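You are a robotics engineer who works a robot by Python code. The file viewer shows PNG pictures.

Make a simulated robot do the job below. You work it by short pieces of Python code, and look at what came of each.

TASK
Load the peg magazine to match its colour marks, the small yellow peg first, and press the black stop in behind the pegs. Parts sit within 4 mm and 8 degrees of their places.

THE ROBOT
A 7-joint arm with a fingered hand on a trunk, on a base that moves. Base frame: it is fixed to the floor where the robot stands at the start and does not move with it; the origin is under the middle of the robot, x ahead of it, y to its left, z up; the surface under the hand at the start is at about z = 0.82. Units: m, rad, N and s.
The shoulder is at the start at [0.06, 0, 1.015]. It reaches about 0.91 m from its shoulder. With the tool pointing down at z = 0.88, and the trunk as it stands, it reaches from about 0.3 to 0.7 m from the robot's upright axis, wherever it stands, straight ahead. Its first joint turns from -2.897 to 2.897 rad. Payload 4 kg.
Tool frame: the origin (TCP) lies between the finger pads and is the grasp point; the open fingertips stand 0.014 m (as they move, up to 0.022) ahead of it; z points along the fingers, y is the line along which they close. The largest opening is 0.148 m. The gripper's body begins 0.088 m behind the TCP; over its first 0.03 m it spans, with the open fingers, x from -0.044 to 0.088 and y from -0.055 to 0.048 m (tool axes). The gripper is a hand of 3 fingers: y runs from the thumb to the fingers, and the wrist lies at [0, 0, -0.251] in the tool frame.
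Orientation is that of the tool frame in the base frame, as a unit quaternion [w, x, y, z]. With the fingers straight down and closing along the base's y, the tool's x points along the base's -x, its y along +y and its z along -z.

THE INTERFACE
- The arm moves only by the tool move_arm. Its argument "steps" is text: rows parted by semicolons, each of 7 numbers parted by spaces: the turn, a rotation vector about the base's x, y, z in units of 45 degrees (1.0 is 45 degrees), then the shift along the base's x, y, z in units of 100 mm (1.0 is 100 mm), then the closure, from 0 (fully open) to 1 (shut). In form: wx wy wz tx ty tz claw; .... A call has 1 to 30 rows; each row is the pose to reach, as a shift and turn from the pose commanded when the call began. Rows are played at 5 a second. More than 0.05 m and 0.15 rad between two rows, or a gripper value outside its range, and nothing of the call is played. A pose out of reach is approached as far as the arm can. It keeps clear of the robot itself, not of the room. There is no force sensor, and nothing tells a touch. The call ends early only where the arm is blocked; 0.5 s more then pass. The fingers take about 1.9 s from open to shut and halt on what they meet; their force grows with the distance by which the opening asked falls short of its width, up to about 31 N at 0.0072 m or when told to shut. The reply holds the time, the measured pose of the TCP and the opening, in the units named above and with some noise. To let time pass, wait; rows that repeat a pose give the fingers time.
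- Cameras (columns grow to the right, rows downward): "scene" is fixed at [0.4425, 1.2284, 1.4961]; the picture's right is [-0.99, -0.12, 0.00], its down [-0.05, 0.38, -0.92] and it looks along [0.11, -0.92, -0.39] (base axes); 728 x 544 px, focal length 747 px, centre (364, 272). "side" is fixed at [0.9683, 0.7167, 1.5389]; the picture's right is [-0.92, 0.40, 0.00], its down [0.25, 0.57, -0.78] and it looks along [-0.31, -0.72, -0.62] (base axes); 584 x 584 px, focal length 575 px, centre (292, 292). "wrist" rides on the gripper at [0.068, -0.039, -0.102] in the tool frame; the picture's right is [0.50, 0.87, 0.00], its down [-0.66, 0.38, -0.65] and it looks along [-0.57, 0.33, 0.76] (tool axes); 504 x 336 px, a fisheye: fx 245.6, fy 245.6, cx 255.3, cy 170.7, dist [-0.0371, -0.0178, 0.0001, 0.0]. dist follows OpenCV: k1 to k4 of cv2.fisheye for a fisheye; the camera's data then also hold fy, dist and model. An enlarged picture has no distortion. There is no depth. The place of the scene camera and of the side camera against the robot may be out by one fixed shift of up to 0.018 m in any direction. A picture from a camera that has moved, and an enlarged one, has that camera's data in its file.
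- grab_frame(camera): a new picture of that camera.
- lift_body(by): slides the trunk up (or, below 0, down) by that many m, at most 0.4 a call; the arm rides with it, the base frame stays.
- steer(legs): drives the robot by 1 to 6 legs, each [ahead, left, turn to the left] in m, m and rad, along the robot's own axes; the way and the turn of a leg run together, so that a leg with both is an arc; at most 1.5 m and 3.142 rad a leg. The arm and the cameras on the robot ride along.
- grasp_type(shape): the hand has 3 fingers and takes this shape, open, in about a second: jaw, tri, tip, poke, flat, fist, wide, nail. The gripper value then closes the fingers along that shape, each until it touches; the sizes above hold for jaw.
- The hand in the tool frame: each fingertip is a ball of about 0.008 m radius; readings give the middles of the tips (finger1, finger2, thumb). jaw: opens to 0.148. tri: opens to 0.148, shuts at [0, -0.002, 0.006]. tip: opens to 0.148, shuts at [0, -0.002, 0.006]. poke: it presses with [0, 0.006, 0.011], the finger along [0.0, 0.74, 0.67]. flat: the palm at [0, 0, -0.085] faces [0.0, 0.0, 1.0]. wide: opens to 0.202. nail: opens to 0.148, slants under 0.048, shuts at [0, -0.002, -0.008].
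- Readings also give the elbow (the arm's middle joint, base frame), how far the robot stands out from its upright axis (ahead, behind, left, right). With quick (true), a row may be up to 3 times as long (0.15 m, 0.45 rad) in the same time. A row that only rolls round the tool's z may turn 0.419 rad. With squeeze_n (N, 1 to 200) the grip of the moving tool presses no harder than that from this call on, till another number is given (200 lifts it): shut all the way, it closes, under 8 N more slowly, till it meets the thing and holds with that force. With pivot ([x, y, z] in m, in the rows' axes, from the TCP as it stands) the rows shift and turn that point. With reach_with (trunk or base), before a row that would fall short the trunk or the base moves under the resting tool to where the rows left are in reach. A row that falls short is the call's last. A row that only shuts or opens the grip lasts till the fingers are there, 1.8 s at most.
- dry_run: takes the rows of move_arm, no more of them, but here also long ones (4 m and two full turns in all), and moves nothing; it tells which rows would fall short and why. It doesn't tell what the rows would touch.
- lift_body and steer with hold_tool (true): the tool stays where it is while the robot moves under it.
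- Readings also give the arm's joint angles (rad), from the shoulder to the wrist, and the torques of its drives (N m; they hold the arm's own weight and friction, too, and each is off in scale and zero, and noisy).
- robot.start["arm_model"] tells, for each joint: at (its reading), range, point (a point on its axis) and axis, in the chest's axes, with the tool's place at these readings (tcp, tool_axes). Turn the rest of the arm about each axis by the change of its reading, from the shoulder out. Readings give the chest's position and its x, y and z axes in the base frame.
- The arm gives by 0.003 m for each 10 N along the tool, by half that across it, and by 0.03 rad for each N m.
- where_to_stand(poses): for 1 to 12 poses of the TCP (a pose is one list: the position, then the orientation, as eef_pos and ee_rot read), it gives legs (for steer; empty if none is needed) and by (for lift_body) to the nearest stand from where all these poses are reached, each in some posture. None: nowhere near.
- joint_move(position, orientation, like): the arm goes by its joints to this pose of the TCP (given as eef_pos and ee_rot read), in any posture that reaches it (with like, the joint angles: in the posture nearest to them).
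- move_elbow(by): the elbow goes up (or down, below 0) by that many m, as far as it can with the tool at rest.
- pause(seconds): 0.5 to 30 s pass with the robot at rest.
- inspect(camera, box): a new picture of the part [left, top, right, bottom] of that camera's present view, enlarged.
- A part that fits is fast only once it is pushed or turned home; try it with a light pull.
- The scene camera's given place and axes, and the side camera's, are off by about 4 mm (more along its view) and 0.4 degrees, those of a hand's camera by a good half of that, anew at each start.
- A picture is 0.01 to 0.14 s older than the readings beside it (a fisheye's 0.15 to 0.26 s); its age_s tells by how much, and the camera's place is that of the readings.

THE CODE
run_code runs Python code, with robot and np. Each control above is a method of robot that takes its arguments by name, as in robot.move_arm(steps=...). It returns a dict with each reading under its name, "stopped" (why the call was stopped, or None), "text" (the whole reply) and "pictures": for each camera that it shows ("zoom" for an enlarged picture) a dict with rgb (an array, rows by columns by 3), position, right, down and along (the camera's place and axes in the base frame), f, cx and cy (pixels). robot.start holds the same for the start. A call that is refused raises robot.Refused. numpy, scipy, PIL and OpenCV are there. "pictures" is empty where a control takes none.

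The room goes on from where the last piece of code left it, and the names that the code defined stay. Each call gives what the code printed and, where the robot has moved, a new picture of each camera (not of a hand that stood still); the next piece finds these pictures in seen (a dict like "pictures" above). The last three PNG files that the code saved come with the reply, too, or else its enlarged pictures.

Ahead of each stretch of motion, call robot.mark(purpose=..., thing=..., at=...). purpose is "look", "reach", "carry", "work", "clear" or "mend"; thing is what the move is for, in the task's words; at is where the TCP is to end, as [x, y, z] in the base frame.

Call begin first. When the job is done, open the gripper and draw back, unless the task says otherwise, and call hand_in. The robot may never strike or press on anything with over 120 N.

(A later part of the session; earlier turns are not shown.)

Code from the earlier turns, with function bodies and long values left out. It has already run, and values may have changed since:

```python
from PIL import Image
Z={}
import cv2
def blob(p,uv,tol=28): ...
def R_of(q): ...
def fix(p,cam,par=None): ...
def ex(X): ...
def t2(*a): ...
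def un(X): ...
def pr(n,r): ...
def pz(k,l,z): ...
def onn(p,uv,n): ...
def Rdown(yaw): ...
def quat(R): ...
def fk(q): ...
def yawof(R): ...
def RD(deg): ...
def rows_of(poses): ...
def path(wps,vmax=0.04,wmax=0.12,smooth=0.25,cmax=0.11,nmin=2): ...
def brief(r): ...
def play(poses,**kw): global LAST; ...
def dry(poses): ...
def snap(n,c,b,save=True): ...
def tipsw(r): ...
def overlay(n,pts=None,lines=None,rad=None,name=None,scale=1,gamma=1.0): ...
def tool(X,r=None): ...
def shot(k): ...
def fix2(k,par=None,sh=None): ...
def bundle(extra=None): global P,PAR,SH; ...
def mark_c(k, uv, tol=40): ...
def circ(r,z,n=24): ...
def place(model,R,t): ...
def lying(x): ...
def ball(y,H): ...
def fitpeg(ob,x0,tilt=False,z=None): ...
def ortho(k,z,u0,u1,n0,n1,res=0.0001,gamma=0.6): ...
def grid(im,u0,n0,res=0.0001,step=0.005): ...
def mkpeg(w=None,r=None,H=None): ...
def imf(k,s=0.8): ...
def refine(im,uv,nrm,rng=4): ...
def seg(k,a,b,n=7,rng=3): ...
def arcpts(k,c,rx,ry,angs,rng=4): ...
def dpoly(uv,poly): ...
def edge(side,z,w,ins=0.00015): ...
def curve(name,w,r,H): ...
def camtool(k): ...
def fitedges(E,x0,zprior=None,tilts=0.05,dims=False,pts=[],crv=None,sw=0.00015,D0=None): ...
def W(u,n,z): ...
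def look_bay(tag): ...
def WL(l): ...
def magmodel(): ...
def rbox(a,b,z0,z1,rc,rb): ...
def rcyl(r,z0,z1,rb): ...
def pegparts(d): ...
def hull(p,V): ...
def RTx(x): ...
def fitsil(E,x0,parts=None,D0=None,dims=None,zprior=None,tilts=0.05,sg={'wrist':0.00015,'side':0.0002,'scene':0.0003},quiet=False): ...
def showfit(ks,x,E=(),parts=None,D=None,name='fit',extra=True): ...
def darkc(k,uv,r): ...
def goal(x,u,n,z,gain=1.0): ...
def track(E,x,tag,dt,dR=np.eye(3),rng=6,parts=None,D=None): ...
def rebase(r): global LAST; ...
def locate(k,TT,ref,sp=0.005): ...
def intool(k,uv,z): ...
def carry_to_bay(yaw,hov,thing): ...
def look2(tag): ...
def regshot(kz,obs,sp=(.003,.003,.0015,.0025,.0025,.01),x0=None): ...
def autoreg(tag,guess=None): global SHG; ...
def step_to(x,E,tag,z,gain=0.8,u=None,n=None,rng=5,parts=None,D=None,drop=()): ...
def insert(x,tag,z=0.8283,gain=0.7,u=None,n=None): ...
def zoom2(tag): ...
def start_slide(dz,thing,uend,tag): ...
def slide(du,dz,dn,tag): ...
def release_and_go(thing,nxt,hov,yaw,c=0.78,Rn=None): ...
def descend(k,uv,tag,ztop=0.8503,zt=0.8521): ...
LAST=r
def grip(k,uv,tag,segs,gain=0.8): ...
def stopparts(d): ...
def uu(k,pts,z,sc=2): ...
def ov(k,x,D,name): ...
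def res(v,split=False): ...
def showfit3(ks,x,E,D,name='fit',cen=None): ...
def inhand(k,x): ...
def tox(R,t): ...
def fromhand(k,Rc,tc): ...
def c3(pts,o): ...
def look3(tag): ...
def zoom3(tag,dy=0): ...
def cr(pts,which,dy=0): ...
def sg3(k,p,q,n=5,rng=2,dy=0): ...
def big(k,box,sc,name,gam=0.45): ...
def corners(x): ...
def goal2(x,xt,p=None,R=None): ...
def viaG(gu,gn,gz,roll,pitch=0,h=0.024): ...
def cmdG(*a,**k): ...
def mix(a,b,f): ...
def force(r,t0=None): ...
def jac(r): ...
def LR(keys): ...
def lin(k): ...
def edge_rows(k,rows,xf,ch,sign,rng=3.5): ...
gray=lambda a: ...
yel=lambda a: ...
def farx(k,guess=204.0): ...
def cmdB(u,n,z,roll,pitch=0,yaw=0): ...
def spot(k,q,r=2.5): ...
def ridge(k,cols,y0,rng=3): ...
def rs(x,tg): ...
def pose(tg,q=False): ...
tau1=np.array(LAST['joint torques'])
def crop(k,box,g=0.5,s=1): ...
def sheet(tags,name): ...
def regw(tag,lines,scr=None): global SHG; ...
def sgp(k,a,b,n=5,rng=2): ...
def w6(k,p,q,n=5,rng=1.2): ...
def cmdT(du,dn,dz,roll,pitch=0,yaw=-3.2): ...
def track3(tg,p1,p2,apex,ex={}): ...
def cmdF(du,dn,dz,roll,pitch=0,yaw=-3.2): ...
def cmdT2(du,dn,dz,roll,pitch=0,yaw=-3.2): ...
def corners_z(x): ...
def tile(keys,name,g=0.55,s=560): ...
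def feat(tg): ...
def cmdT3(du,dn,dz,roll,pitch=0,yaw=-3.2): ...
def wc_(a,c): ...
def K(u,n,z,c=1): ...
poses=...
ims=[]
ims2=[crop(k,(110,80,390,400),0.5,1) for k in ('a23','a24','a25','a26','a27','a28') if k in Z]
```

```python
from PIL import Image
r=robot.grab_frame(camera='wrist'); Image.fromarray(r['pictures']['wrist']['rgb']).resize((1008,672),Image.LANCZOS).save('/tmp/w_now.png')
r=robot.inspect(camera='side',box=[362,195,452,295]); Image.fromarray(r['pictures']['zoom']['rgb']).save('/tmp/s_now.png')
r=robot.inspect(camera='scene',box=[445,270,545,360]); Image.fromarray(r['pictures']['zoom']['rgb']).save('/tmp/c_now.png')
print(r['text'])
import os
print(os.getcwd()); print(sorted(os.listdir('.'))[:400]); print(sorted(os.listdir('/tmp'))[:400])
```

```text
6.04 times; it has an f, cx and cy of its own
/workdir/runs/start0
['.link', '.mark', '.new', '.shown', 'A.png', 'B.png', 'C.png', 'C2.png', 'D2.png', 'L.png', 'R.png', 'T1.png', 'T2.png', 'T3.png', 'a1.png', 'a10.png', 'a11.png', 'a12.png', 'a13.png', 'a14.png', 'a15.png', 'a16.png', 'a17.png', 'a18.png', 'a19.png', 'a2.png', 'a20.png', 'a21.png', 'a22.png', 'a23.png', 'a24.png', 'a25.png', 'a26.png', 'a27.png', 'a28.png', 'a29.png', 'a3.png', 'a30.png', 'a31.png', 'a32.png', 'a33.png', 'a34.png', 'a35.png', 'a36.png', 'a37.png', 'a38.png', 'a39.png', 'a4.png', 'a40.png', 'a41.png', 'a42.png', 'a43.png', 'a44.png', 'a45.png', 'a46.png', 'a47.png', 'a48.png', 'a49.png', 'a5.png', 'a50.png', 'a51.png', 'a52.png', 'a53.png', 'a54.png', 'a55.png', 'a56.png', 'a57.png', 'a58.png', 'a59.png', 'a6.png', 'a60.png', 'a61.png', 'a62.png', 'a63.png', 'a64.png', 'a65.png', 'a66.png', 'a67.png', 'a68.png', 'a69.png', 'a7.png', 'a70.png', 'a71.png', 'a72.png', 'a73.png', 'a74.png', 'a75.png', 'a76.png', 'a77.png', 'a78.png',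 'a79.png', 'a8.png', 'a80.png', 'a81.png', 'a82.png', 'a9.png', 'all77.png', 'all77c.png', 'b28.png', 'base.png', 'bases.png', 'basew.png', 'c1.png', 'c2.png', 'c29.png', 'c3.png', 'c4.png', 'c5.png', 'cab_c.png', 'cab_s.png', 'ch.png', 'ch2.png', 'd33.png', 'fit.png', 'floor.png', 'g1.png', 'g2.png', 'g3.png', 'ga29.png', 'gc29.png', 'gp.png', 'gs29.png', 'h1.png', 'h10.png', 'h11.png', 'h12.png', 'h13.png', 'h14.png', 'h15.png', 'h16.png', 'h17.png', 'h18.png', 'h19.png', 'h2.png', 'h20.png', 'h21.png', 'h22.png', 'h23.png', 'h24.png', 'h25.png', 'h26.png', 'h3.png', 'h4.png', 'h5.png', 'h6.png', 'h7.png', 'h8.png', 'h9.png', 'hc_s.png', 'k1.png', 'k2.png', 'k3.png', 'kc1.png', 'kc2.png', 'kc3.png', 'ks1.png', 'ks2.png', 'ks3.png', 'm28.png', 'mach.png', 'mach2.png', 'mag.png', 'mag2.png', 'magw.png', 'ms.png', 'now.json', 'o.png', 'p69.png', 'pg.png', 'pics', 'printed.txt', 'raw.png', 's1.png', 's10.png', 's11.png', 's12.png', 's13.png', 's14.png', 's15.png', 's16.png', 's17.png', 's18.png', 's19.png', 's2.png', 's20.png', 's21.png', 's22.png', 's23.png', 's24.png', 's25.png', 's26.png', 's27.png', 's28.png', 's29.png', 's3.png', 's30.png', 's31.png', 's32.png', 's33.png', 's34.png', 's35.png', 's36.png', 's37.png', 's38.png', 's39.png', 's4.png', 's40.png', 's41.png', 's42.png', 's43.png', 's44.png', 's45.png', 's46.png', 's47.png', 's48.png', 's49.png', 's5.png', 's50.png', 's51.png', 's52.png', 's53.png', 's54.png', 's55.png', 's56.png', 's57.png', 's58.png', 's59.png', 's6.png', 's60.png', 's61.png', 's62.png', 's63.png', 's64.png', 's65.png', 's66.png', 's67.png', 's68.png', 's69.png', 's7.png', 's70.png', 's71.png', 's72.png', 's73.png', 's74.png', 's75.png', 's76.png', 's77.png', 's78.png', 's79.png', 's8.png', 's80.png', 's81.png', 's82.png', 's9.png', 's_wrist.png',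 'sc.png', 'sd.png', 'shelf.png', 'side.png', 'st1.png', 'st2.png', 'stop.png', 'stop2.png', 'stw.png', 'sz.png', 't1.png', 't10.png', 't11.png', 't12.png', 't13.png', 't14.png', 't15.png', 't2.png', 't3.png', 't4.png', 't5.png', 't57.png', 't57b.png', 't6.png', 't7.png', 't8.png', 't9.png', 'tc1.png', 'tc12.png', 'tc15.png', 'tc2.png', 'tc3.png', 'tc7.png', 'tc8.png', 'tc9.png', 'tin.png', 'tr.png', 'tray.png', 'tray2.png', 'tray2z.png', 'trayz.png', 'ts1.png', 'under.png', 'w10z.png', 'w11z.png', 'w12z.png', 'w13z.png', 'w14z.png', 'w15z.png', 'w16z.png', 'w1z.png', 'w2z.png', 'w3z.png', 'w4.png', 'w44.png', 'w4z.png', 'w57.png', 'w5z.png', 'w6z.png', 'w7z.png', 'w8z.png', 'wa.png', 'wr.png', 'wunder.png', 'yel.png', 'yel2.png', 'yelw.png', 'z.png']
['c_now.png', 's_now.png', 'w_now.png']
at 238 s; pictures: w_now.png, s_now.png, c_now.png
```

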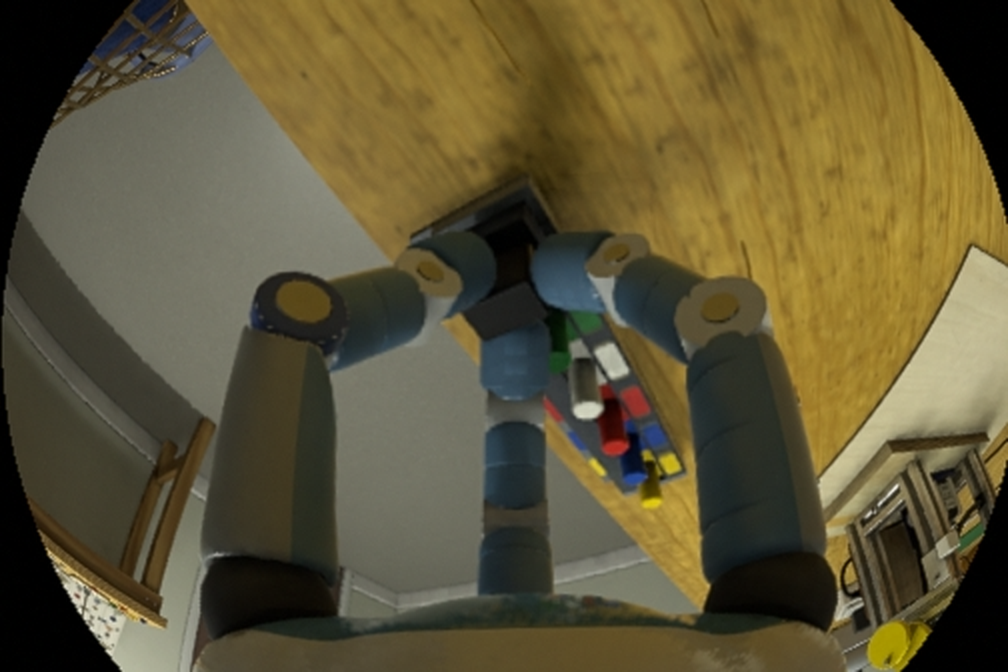

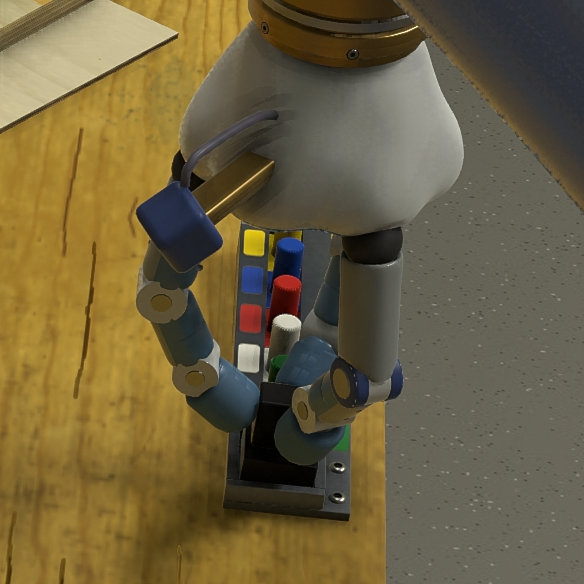

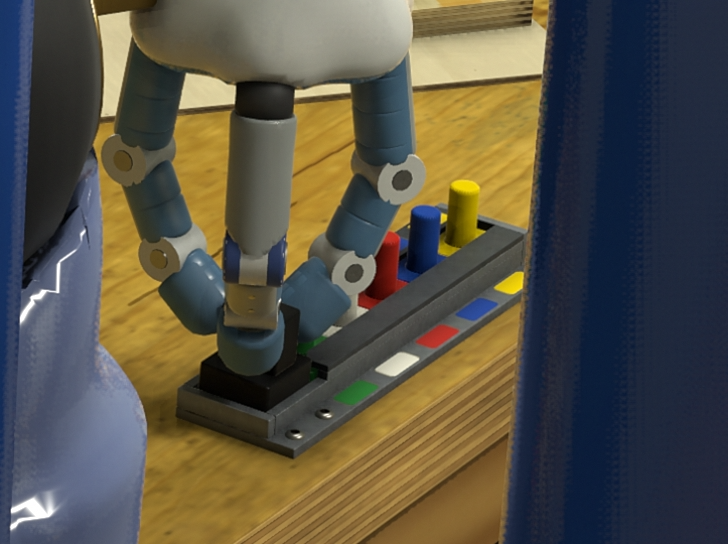

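View /workdir/runs/start0/stop.png

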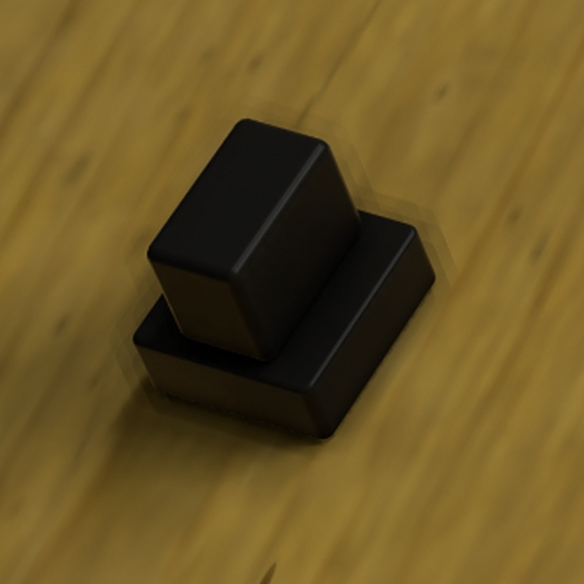

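View /workdir/runs/start0/mag.png

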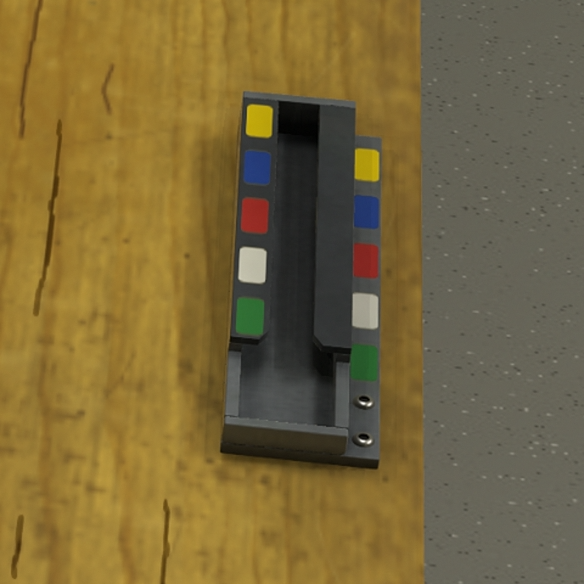

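View /workdir/runs/start0/mag2.png

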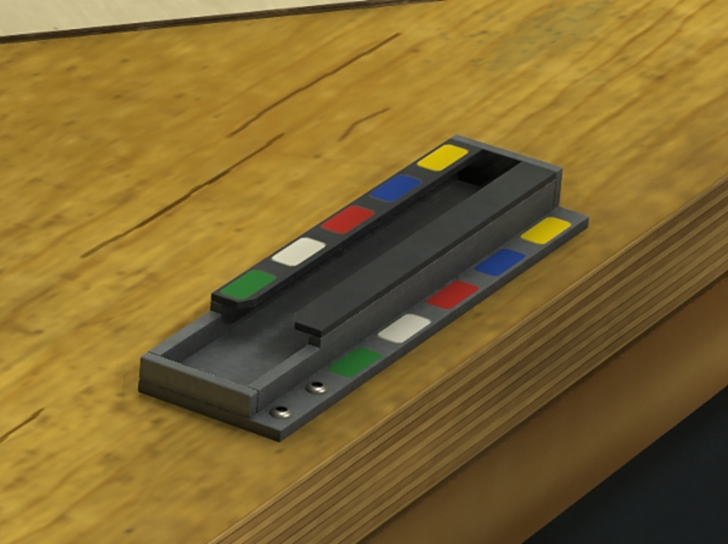

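```python
import types
g=dict(globals())
fn=[k for k,v in g.items() if isinstance(v,types.FunctionType)]
print(fn)
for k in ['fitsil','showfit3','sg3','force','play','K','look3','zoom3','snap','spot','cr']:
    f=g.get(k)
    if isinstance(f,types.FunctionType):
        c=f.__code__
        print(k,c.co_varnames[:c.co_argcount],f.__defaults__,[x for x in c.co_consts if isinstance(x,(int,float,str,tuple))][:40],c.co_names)
for k,v in g.items():
    if k.startswith('_'): continue
    if isinstance(v,(float,int)): print(k,round(v,5),end='; ')
print()
for k,v in g.items():
    if k.startswith('_'): continue
    if isinstance(v,np.ndarray) and v.size<=12 and v.dtype.kind=='f': print(k,np.round(v.ravel(),4).tolist(),end='; ')
```

```text
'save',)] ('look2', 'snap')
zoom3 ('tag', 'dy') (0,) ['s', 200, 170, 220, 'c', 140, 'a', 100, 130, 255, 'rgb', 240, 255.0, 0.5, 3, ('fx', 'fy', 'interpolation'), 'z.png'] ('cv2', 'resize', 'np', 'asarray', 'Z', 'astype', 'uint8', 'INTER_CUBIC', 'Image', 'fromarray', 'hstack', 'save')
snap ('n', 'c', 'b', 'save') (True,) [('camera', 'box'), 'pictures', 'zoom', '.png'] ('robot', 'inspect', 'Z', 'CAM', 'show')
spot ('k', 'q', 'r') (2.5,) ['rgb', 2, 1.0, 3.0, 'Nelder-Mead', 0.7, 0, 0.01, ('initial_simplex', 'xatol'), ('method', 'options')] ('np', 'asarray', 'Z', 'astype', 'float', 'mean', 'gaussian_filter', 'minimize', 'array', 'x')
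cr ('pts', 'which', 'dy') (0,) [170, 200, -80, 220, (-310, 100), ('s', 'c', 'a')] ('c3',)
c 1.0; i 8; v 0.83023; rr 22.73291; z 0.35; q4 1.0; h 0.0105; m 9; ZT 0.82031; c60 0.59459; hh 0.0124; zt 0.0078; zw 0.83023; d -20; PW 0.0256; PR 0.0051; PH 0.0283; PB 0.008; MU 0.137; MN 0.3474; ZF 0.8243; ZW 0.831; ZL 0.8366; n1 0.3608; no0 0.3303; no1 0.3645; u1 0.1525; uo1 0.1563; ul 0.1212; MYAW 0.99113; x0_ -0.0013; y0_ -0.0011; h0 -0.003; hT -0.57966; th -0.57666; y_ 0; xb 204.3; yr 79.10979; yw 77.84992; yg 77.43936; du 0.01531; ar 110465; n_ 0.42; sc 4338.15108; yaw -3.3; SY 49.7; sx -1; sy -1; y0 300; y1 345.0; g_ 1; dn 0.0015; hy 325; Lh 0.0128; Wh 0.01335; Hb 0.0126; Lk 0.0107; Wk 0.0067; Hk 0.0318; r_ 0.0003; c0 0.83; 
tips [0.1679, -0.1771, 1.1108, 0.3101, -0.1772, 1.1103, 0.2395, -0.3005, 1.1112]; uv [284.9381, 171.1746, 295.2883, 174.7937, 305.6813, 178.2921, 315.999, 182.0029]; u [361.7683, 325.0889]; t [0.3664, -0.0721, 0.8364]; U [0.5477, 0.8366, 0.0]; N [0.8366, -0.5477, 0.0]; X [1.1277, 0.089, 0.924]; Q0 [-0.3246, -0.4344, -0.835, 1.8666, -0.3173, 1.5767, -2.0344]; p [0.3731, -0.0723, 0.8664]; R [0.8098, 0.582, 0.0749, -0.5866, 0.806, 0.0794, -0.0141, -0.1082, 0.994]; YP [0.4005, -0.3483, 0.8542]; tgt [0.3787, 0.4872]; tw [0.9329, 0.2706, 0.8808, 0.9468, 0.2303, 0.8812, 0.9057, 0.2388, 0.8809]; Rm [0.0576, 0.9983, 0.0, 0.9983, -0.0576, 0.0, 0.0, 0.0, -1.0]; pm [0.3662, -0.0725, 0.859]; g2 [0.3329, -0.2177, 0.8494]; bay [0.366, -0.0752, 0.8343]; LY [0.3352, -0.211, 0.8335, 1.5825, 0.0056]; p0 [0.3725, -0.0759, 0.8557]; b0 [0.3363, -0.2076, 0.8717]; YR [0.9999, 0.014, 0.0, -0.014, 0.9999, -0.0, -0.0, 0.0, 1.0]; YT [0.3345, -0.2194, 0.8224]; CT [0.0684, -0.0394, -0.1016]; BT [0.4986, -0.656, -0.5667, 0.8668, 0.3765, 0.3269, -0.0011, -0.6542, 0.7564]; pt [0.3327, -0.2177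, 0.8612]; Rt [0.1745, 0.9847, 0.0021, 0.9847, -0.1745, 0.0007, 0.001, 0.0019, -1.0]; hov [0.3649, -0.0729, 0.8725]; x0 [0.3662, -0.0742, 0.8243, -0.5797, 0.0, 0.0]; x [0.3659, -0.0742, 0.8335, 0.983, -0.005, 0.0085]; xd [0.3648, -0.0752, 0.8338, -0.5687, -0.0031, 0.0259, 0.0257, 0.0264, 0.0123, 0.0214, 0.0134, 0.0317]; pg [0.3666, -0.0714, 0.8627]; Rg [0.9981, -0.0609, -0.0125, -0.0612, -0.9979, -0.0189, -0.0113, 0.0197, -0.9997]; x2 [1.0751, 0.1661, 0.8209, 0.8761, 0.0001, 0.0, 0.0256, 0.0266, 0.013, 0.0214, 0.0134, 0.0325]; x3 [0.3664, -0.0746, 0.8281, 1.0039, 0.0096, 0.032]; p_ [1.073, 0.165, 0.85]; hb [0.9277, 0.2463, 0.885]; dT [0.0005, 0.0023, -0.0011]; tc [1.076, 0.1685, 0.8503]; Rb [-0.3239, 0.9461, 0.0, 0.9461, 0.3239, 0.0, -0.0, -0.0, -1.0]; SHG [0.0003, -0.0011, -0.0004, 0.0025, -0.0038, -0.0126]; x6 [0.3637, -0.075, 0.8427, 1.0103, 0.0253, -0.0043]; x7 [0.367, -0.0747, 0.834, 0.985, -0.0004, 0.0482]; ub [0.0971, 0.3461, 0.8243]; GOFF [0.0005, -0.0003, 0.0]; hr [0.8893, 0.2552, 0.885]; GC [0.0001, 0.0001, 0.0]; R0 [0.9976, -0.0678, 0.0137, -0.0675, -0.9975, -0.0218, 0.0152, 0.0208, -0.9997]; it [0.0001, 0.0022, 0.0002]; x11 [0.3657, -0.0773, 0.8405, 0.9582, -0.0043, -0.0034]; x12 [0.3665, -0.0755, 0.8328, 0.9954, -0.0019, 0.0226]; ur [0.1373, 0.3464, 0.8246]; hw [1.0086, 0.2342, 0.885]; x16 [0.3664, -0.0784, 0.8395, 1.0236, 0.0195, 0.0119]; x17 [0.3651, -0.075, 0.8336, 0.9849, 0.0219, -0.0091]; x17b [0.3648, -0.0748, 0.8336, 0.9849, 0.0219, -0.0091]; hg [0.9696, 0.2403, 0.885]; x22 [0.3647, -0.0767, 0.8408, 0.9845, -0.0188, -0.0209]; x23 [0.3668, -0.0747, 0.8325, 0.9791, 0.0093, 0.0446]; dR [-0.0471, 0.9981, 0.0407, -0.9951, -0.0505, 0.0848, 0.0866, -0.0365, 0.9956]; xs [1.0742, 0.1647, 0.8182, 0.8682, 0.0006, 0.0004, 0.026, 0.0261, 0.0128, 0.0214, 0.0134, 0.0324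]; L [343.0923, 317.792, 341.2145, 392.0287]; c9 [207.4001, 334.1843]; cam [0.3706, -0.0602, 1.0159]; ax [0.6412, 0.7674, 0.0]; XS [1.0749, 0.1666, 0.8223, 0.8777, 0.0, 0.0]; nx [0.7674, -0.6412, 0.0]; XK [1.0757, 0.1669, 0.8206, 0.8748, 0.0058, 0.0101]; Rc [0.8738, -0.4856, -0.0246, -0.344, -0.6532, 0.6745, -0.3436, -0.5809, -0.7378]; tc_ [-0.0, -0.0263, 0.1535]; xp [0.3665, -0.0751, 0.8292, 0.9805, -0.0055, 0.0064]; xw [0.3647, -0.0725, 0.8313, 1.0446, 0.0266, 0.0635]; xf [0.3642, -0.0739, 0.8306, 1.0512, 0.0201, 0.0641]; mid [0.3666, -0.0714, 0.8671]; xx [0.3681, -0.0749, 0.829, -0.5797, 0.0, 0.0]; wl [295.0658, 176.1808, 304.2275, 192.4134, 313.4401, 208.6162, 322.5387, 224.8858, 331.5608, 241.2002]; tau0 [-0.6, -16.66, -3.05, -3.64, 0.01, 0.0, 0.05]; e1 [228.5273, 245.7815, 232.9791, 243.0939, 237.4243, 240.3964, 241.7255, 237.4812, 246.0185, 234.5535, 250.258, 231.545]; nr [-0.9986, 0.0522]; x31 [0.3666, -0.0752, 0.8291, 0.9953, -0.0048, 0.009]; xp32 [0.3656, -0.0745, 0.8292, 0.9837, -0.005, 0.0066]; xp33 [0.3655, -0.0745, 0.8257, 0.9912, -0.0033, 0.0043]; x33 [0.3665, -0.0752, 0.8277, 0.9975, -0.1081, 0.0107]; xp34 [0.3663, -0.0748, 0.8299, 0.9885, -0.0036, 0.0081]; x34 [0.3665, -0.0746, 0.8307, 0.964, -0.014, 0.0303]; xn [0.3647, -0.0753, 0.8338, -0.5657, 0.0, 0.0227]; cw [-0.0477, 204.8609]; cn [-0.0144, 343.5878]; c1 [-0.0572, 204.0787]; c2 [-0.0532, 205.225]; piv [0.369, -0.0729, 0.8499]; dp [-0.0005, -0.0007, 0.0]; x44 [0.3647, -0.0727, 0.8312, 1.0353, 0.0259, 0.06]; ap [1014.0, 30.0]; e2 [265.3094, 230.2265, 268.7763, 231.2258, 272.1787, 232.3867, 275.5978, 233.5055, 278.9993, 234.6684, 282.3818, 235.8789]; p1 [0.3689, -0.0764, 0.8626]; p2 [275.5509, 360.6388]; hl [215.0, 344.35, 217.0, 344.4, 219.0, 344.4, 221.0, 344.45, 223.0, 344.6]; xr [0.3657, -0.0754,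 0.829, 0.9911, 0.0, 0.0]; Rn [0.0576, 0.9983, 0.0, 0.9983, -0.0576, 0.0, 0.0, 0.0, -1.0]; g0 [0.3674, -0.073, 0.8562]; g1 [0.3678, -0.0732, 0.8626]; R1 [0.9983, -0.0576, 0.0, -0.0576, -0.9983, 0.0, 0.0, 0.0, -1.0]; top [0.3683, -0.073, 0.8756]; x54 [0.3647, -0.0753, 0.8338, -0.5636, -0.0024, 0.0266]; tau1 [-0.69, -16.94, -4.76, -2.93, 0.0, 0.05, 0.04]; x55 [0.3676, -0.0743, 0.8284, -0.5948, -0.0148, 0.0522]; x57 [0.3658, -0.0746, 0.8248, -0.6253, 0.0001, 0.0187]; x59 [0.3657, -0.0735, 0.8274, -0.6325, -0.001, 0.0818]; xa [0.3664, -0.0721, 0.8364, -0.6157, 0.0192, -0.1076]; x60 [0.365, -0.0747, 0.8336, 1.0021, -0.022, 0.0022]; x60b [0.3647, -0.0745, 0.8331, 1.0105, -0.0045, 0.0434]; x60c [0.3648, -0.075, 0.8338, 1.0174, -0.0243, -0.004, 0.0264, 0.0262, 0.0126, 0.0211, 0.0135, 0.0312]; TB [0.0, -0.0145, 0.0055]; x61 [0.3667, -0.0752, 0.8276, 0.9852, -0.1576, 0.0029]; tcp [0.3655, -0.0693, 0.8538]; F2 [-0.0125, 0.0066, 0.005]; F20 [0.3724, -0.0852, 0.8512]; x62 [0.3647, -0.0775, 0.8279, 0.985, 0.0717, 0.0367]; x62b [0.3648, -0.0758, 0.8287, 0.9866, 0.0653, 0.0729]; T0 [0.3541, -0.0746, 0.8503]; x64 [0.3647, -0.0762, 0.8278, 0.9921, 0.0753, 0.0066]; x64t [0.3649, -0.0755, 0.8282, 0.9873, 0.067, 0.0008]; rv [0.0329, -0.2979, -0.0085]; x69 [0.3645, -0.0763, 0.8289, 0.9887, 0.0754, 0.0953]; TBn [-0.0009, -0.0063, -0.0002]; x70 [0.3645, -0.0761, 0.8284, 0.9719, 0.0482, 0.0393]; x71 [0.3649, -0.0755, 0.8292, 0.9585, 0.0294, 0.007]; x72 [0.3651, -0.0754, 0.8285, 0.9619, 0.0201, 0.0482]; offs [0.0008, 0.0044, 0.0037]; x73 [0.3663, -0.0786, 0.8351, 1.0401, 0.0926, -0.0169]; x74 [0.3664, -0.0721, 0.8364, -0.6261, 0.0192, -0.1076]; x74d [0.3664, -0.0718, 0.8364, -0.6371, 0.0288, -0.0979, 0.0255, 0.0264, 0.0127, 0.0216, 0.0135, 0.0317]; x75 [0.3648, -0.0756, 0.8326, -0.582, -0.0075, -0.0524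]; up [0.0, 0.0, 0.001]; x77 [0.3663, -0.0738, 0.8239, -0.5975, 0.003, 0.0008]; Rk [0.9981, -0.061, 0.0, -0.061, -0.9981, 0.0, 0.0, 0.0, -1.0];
at 238 s; pictures: none, as the robot has not moved
```

View /workdir/runs/start0/floor.png

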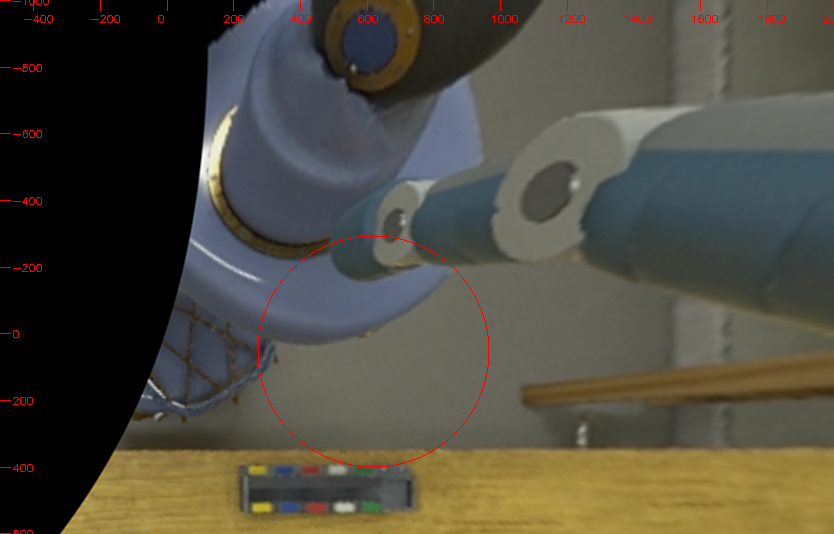

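```python
from PIL import Image, ImageDraw
def sheet(pref,tags,fn,w=300,cols=6,gam=0.6):
    ims=[]
    for t in tags:
        im=Image.open(f'{pref}{t}.png').convert('RGB')
        a=(255*(np.asarray(im)/255.)**gam).astype('uint8')
        im=Image.fromarray(a); h=int(im.height*w/im.width); im=im.resize((w,h),Image.LANCZOS)
        ImageDraw.Draw(im).text((4,4),f'{pref}{t}',fill=(255,0,0)); ims.append(im)
    h=max(i.height for i in ims); rows=(len(ims)+cols-1)//cols
    S=Image.new('RGB',(w*cols,h*rows))
    for k,im in enumerate(ims): S.paste(im,((k%cols)*w,(k//cols)*h))
    S.save(fn)
sheet('s',range(29,53),'/tmp/sh1.png',w=260,cols=6)
sheet('s',range(53,77),'/tmp/sh2.png',w=260,cols=6)
sheet('a',range(29,53),'/tmp/sh3.png',w=320,cols=5)
print(len(Z), list(Z.keys())[-30:])
```

```text
370 ['c73', 'a74', 's74', 'c74', 'a75', 's75', 'c75', 'a76', 's76', 'c76', 'a77', 's77', 'c77', 'all77', 'all77c', 'a78', 's78', 'c78', 'a79', 's79', 'c79', 'a80', 's80', 'c80', 'a81', 's81', 'c81', 'a82', 's82', 'c82']
at 238 s; pictures: sh1.png, sh2.png, sh3.png
```

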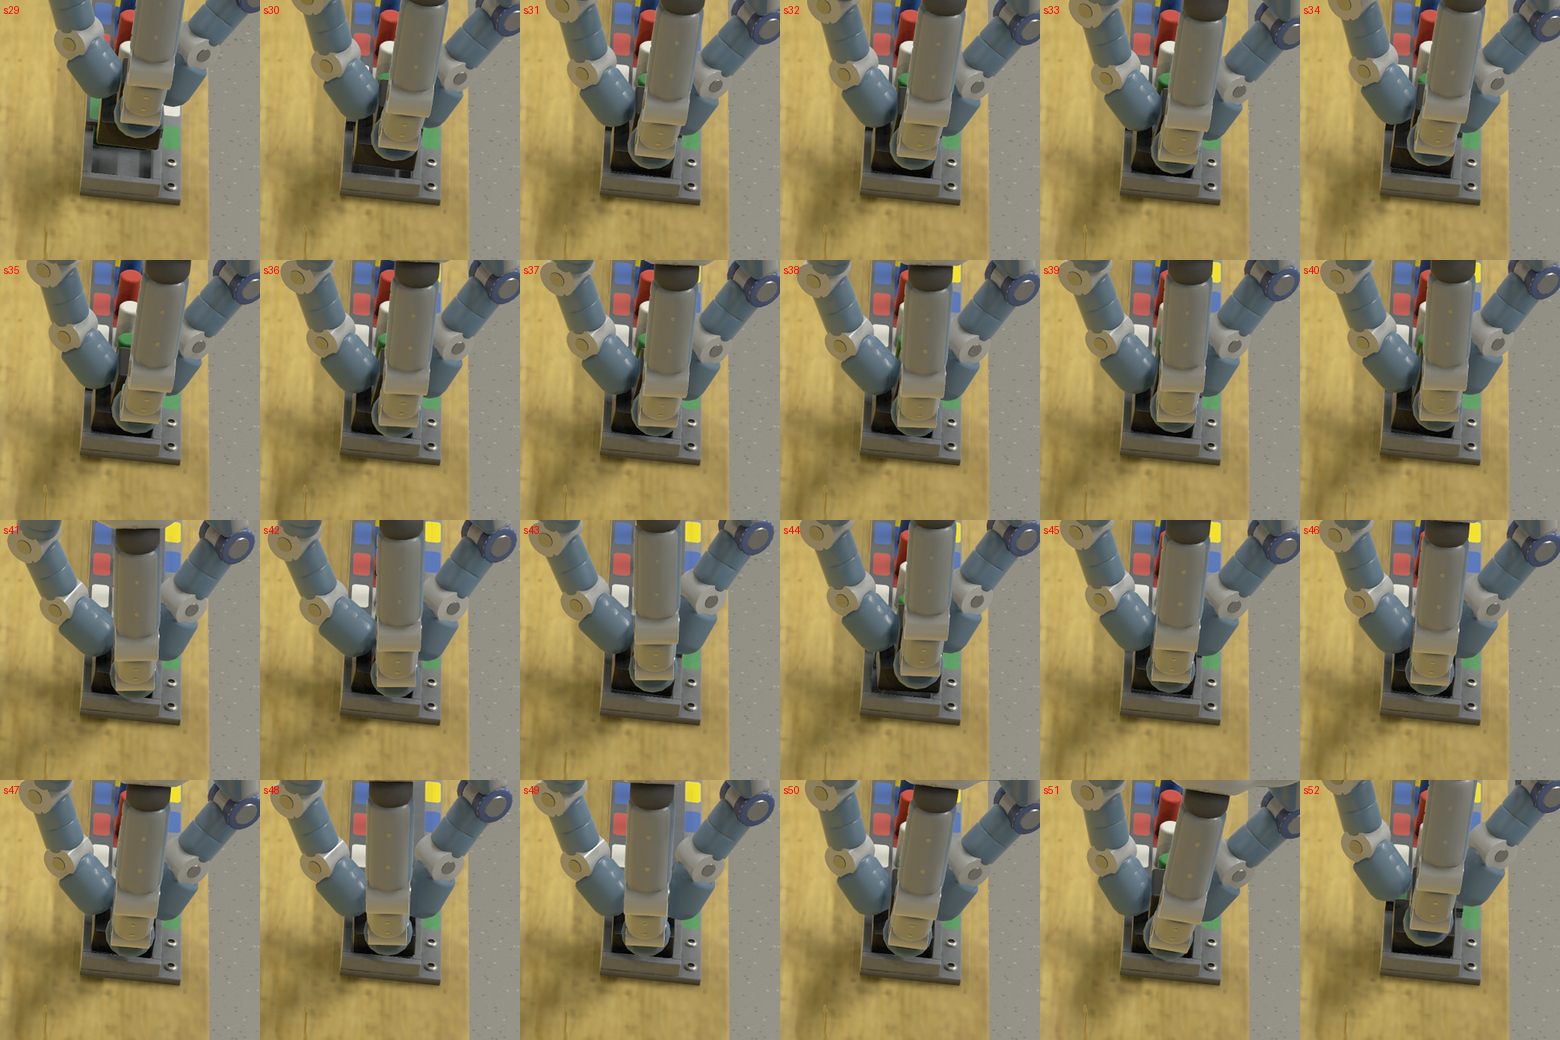

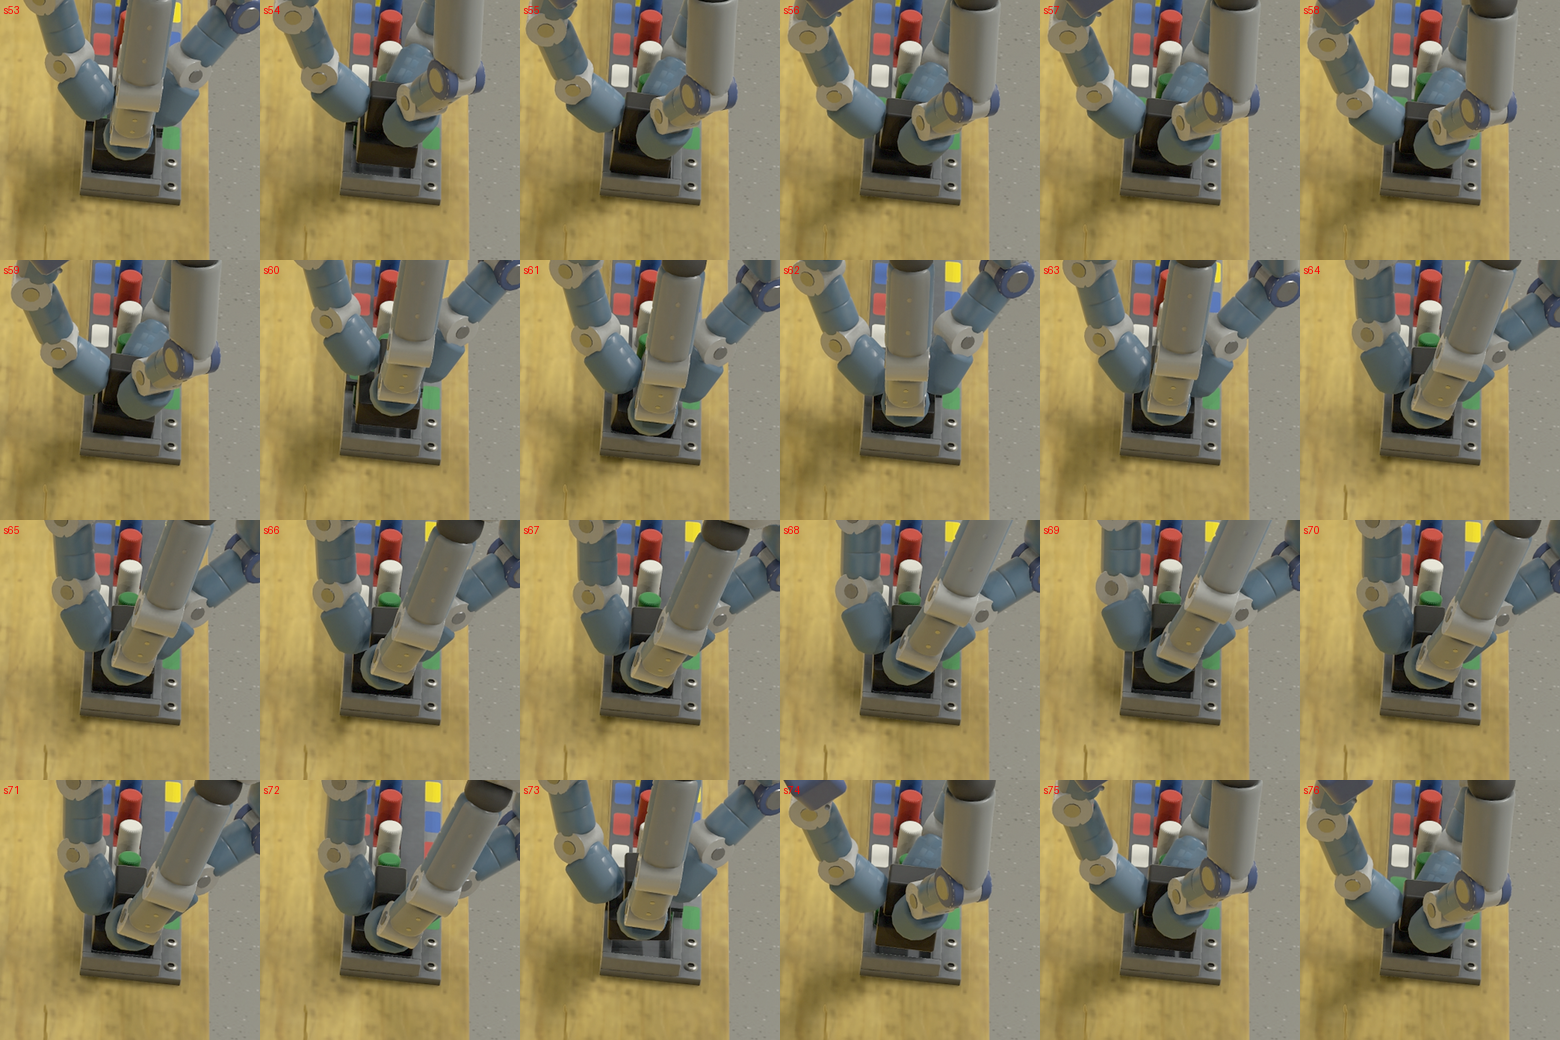

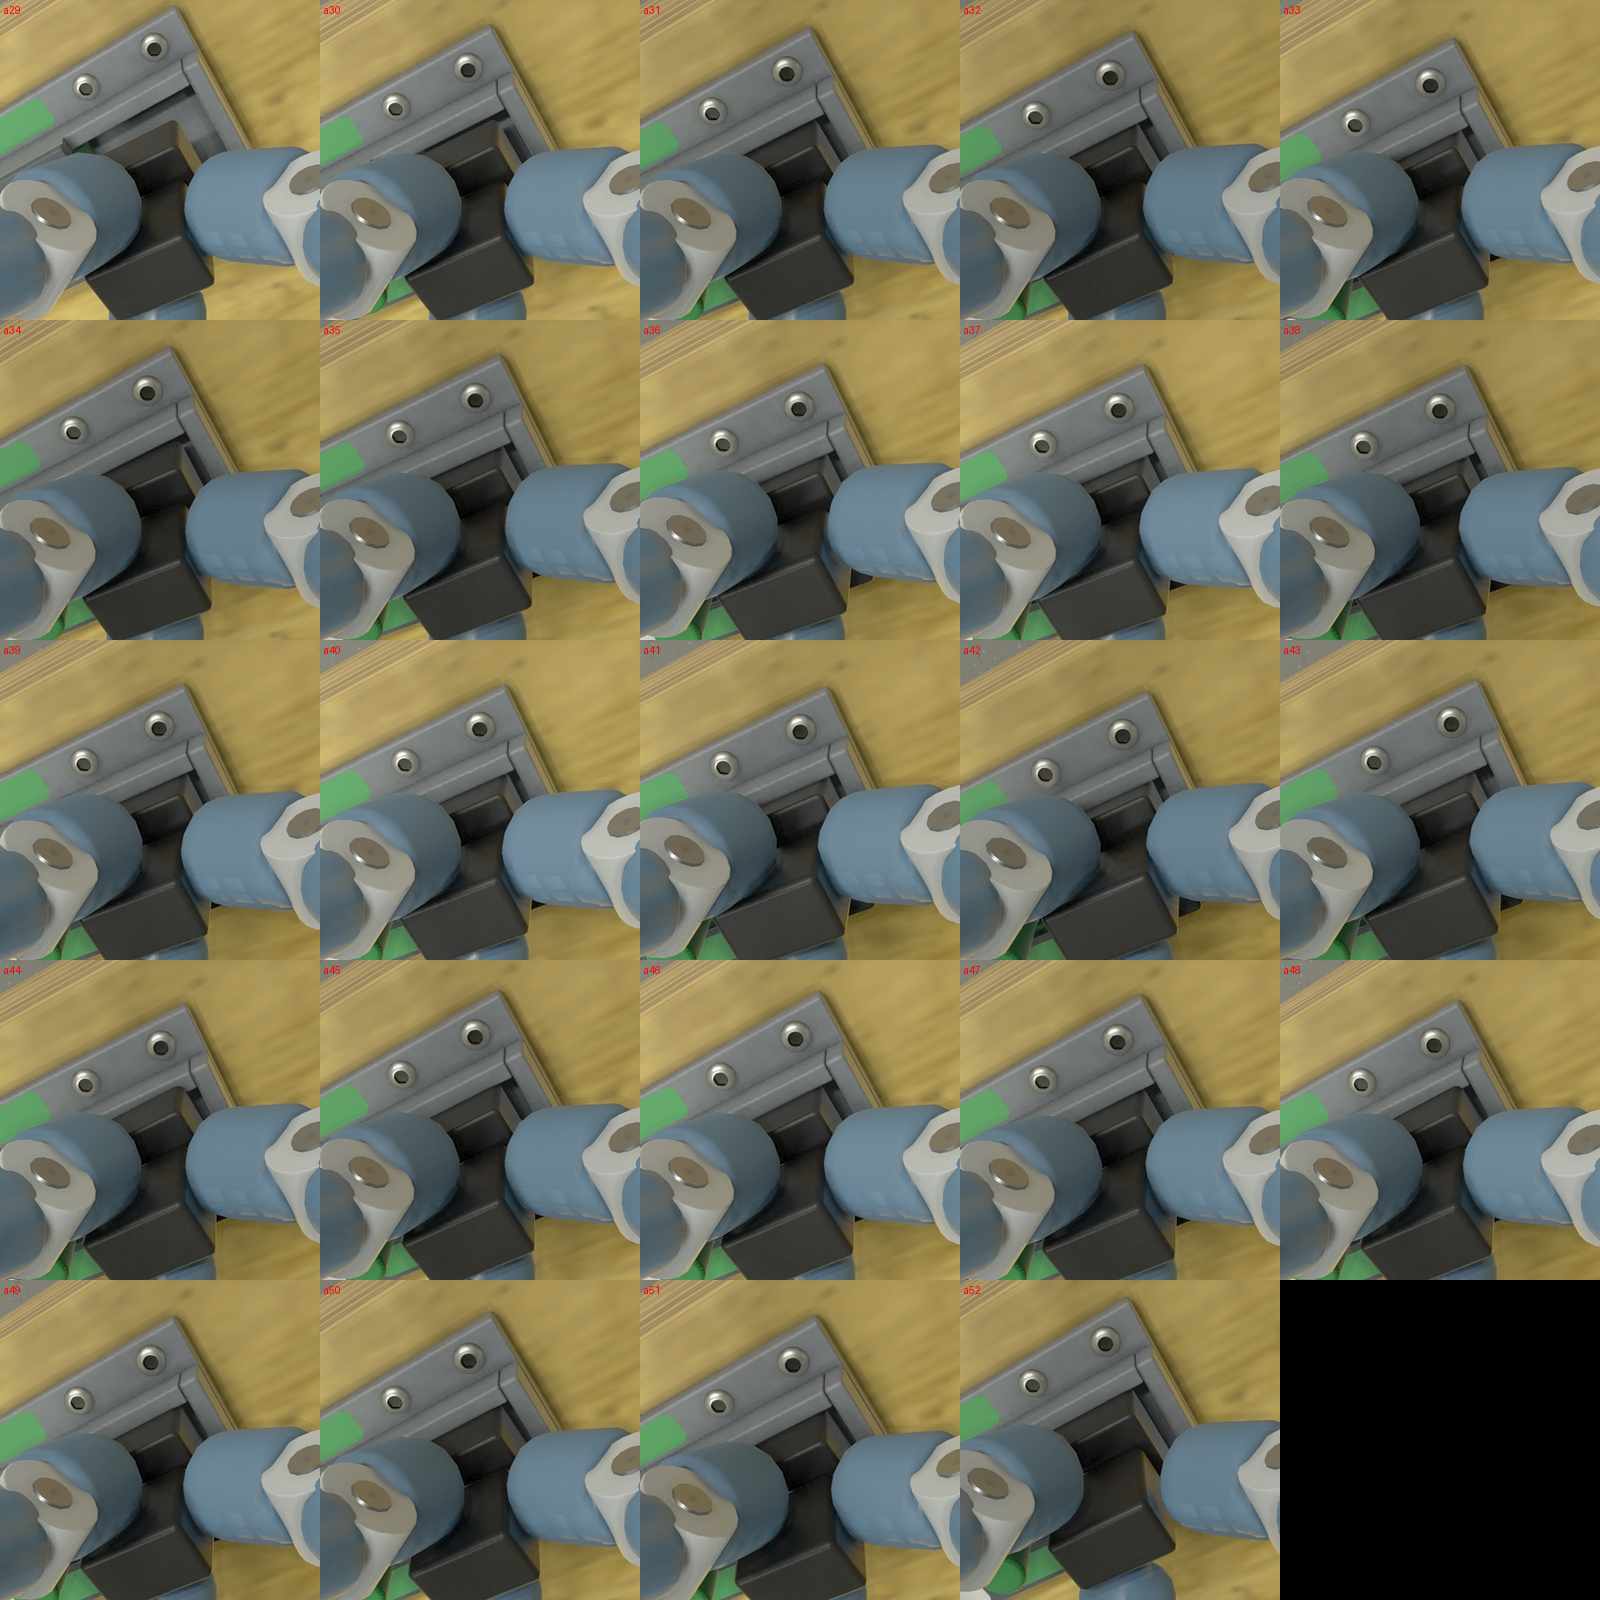

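```python
sheet('a',[29,30,54,74,73,60],'/tmp/sh1.png',w=520,cols=3,gam=0.55)
sheet('a',range(1,29),'/tmp/sh2.png',w=260,cols=6,gam=0.6)
sheet('a',range(53,83),'/tmp/sh3.png',w=270,cols=6,gam=0.6)
```

```text
at 238 s; pictures: sh1.png, sh2.png, sh3.png
```

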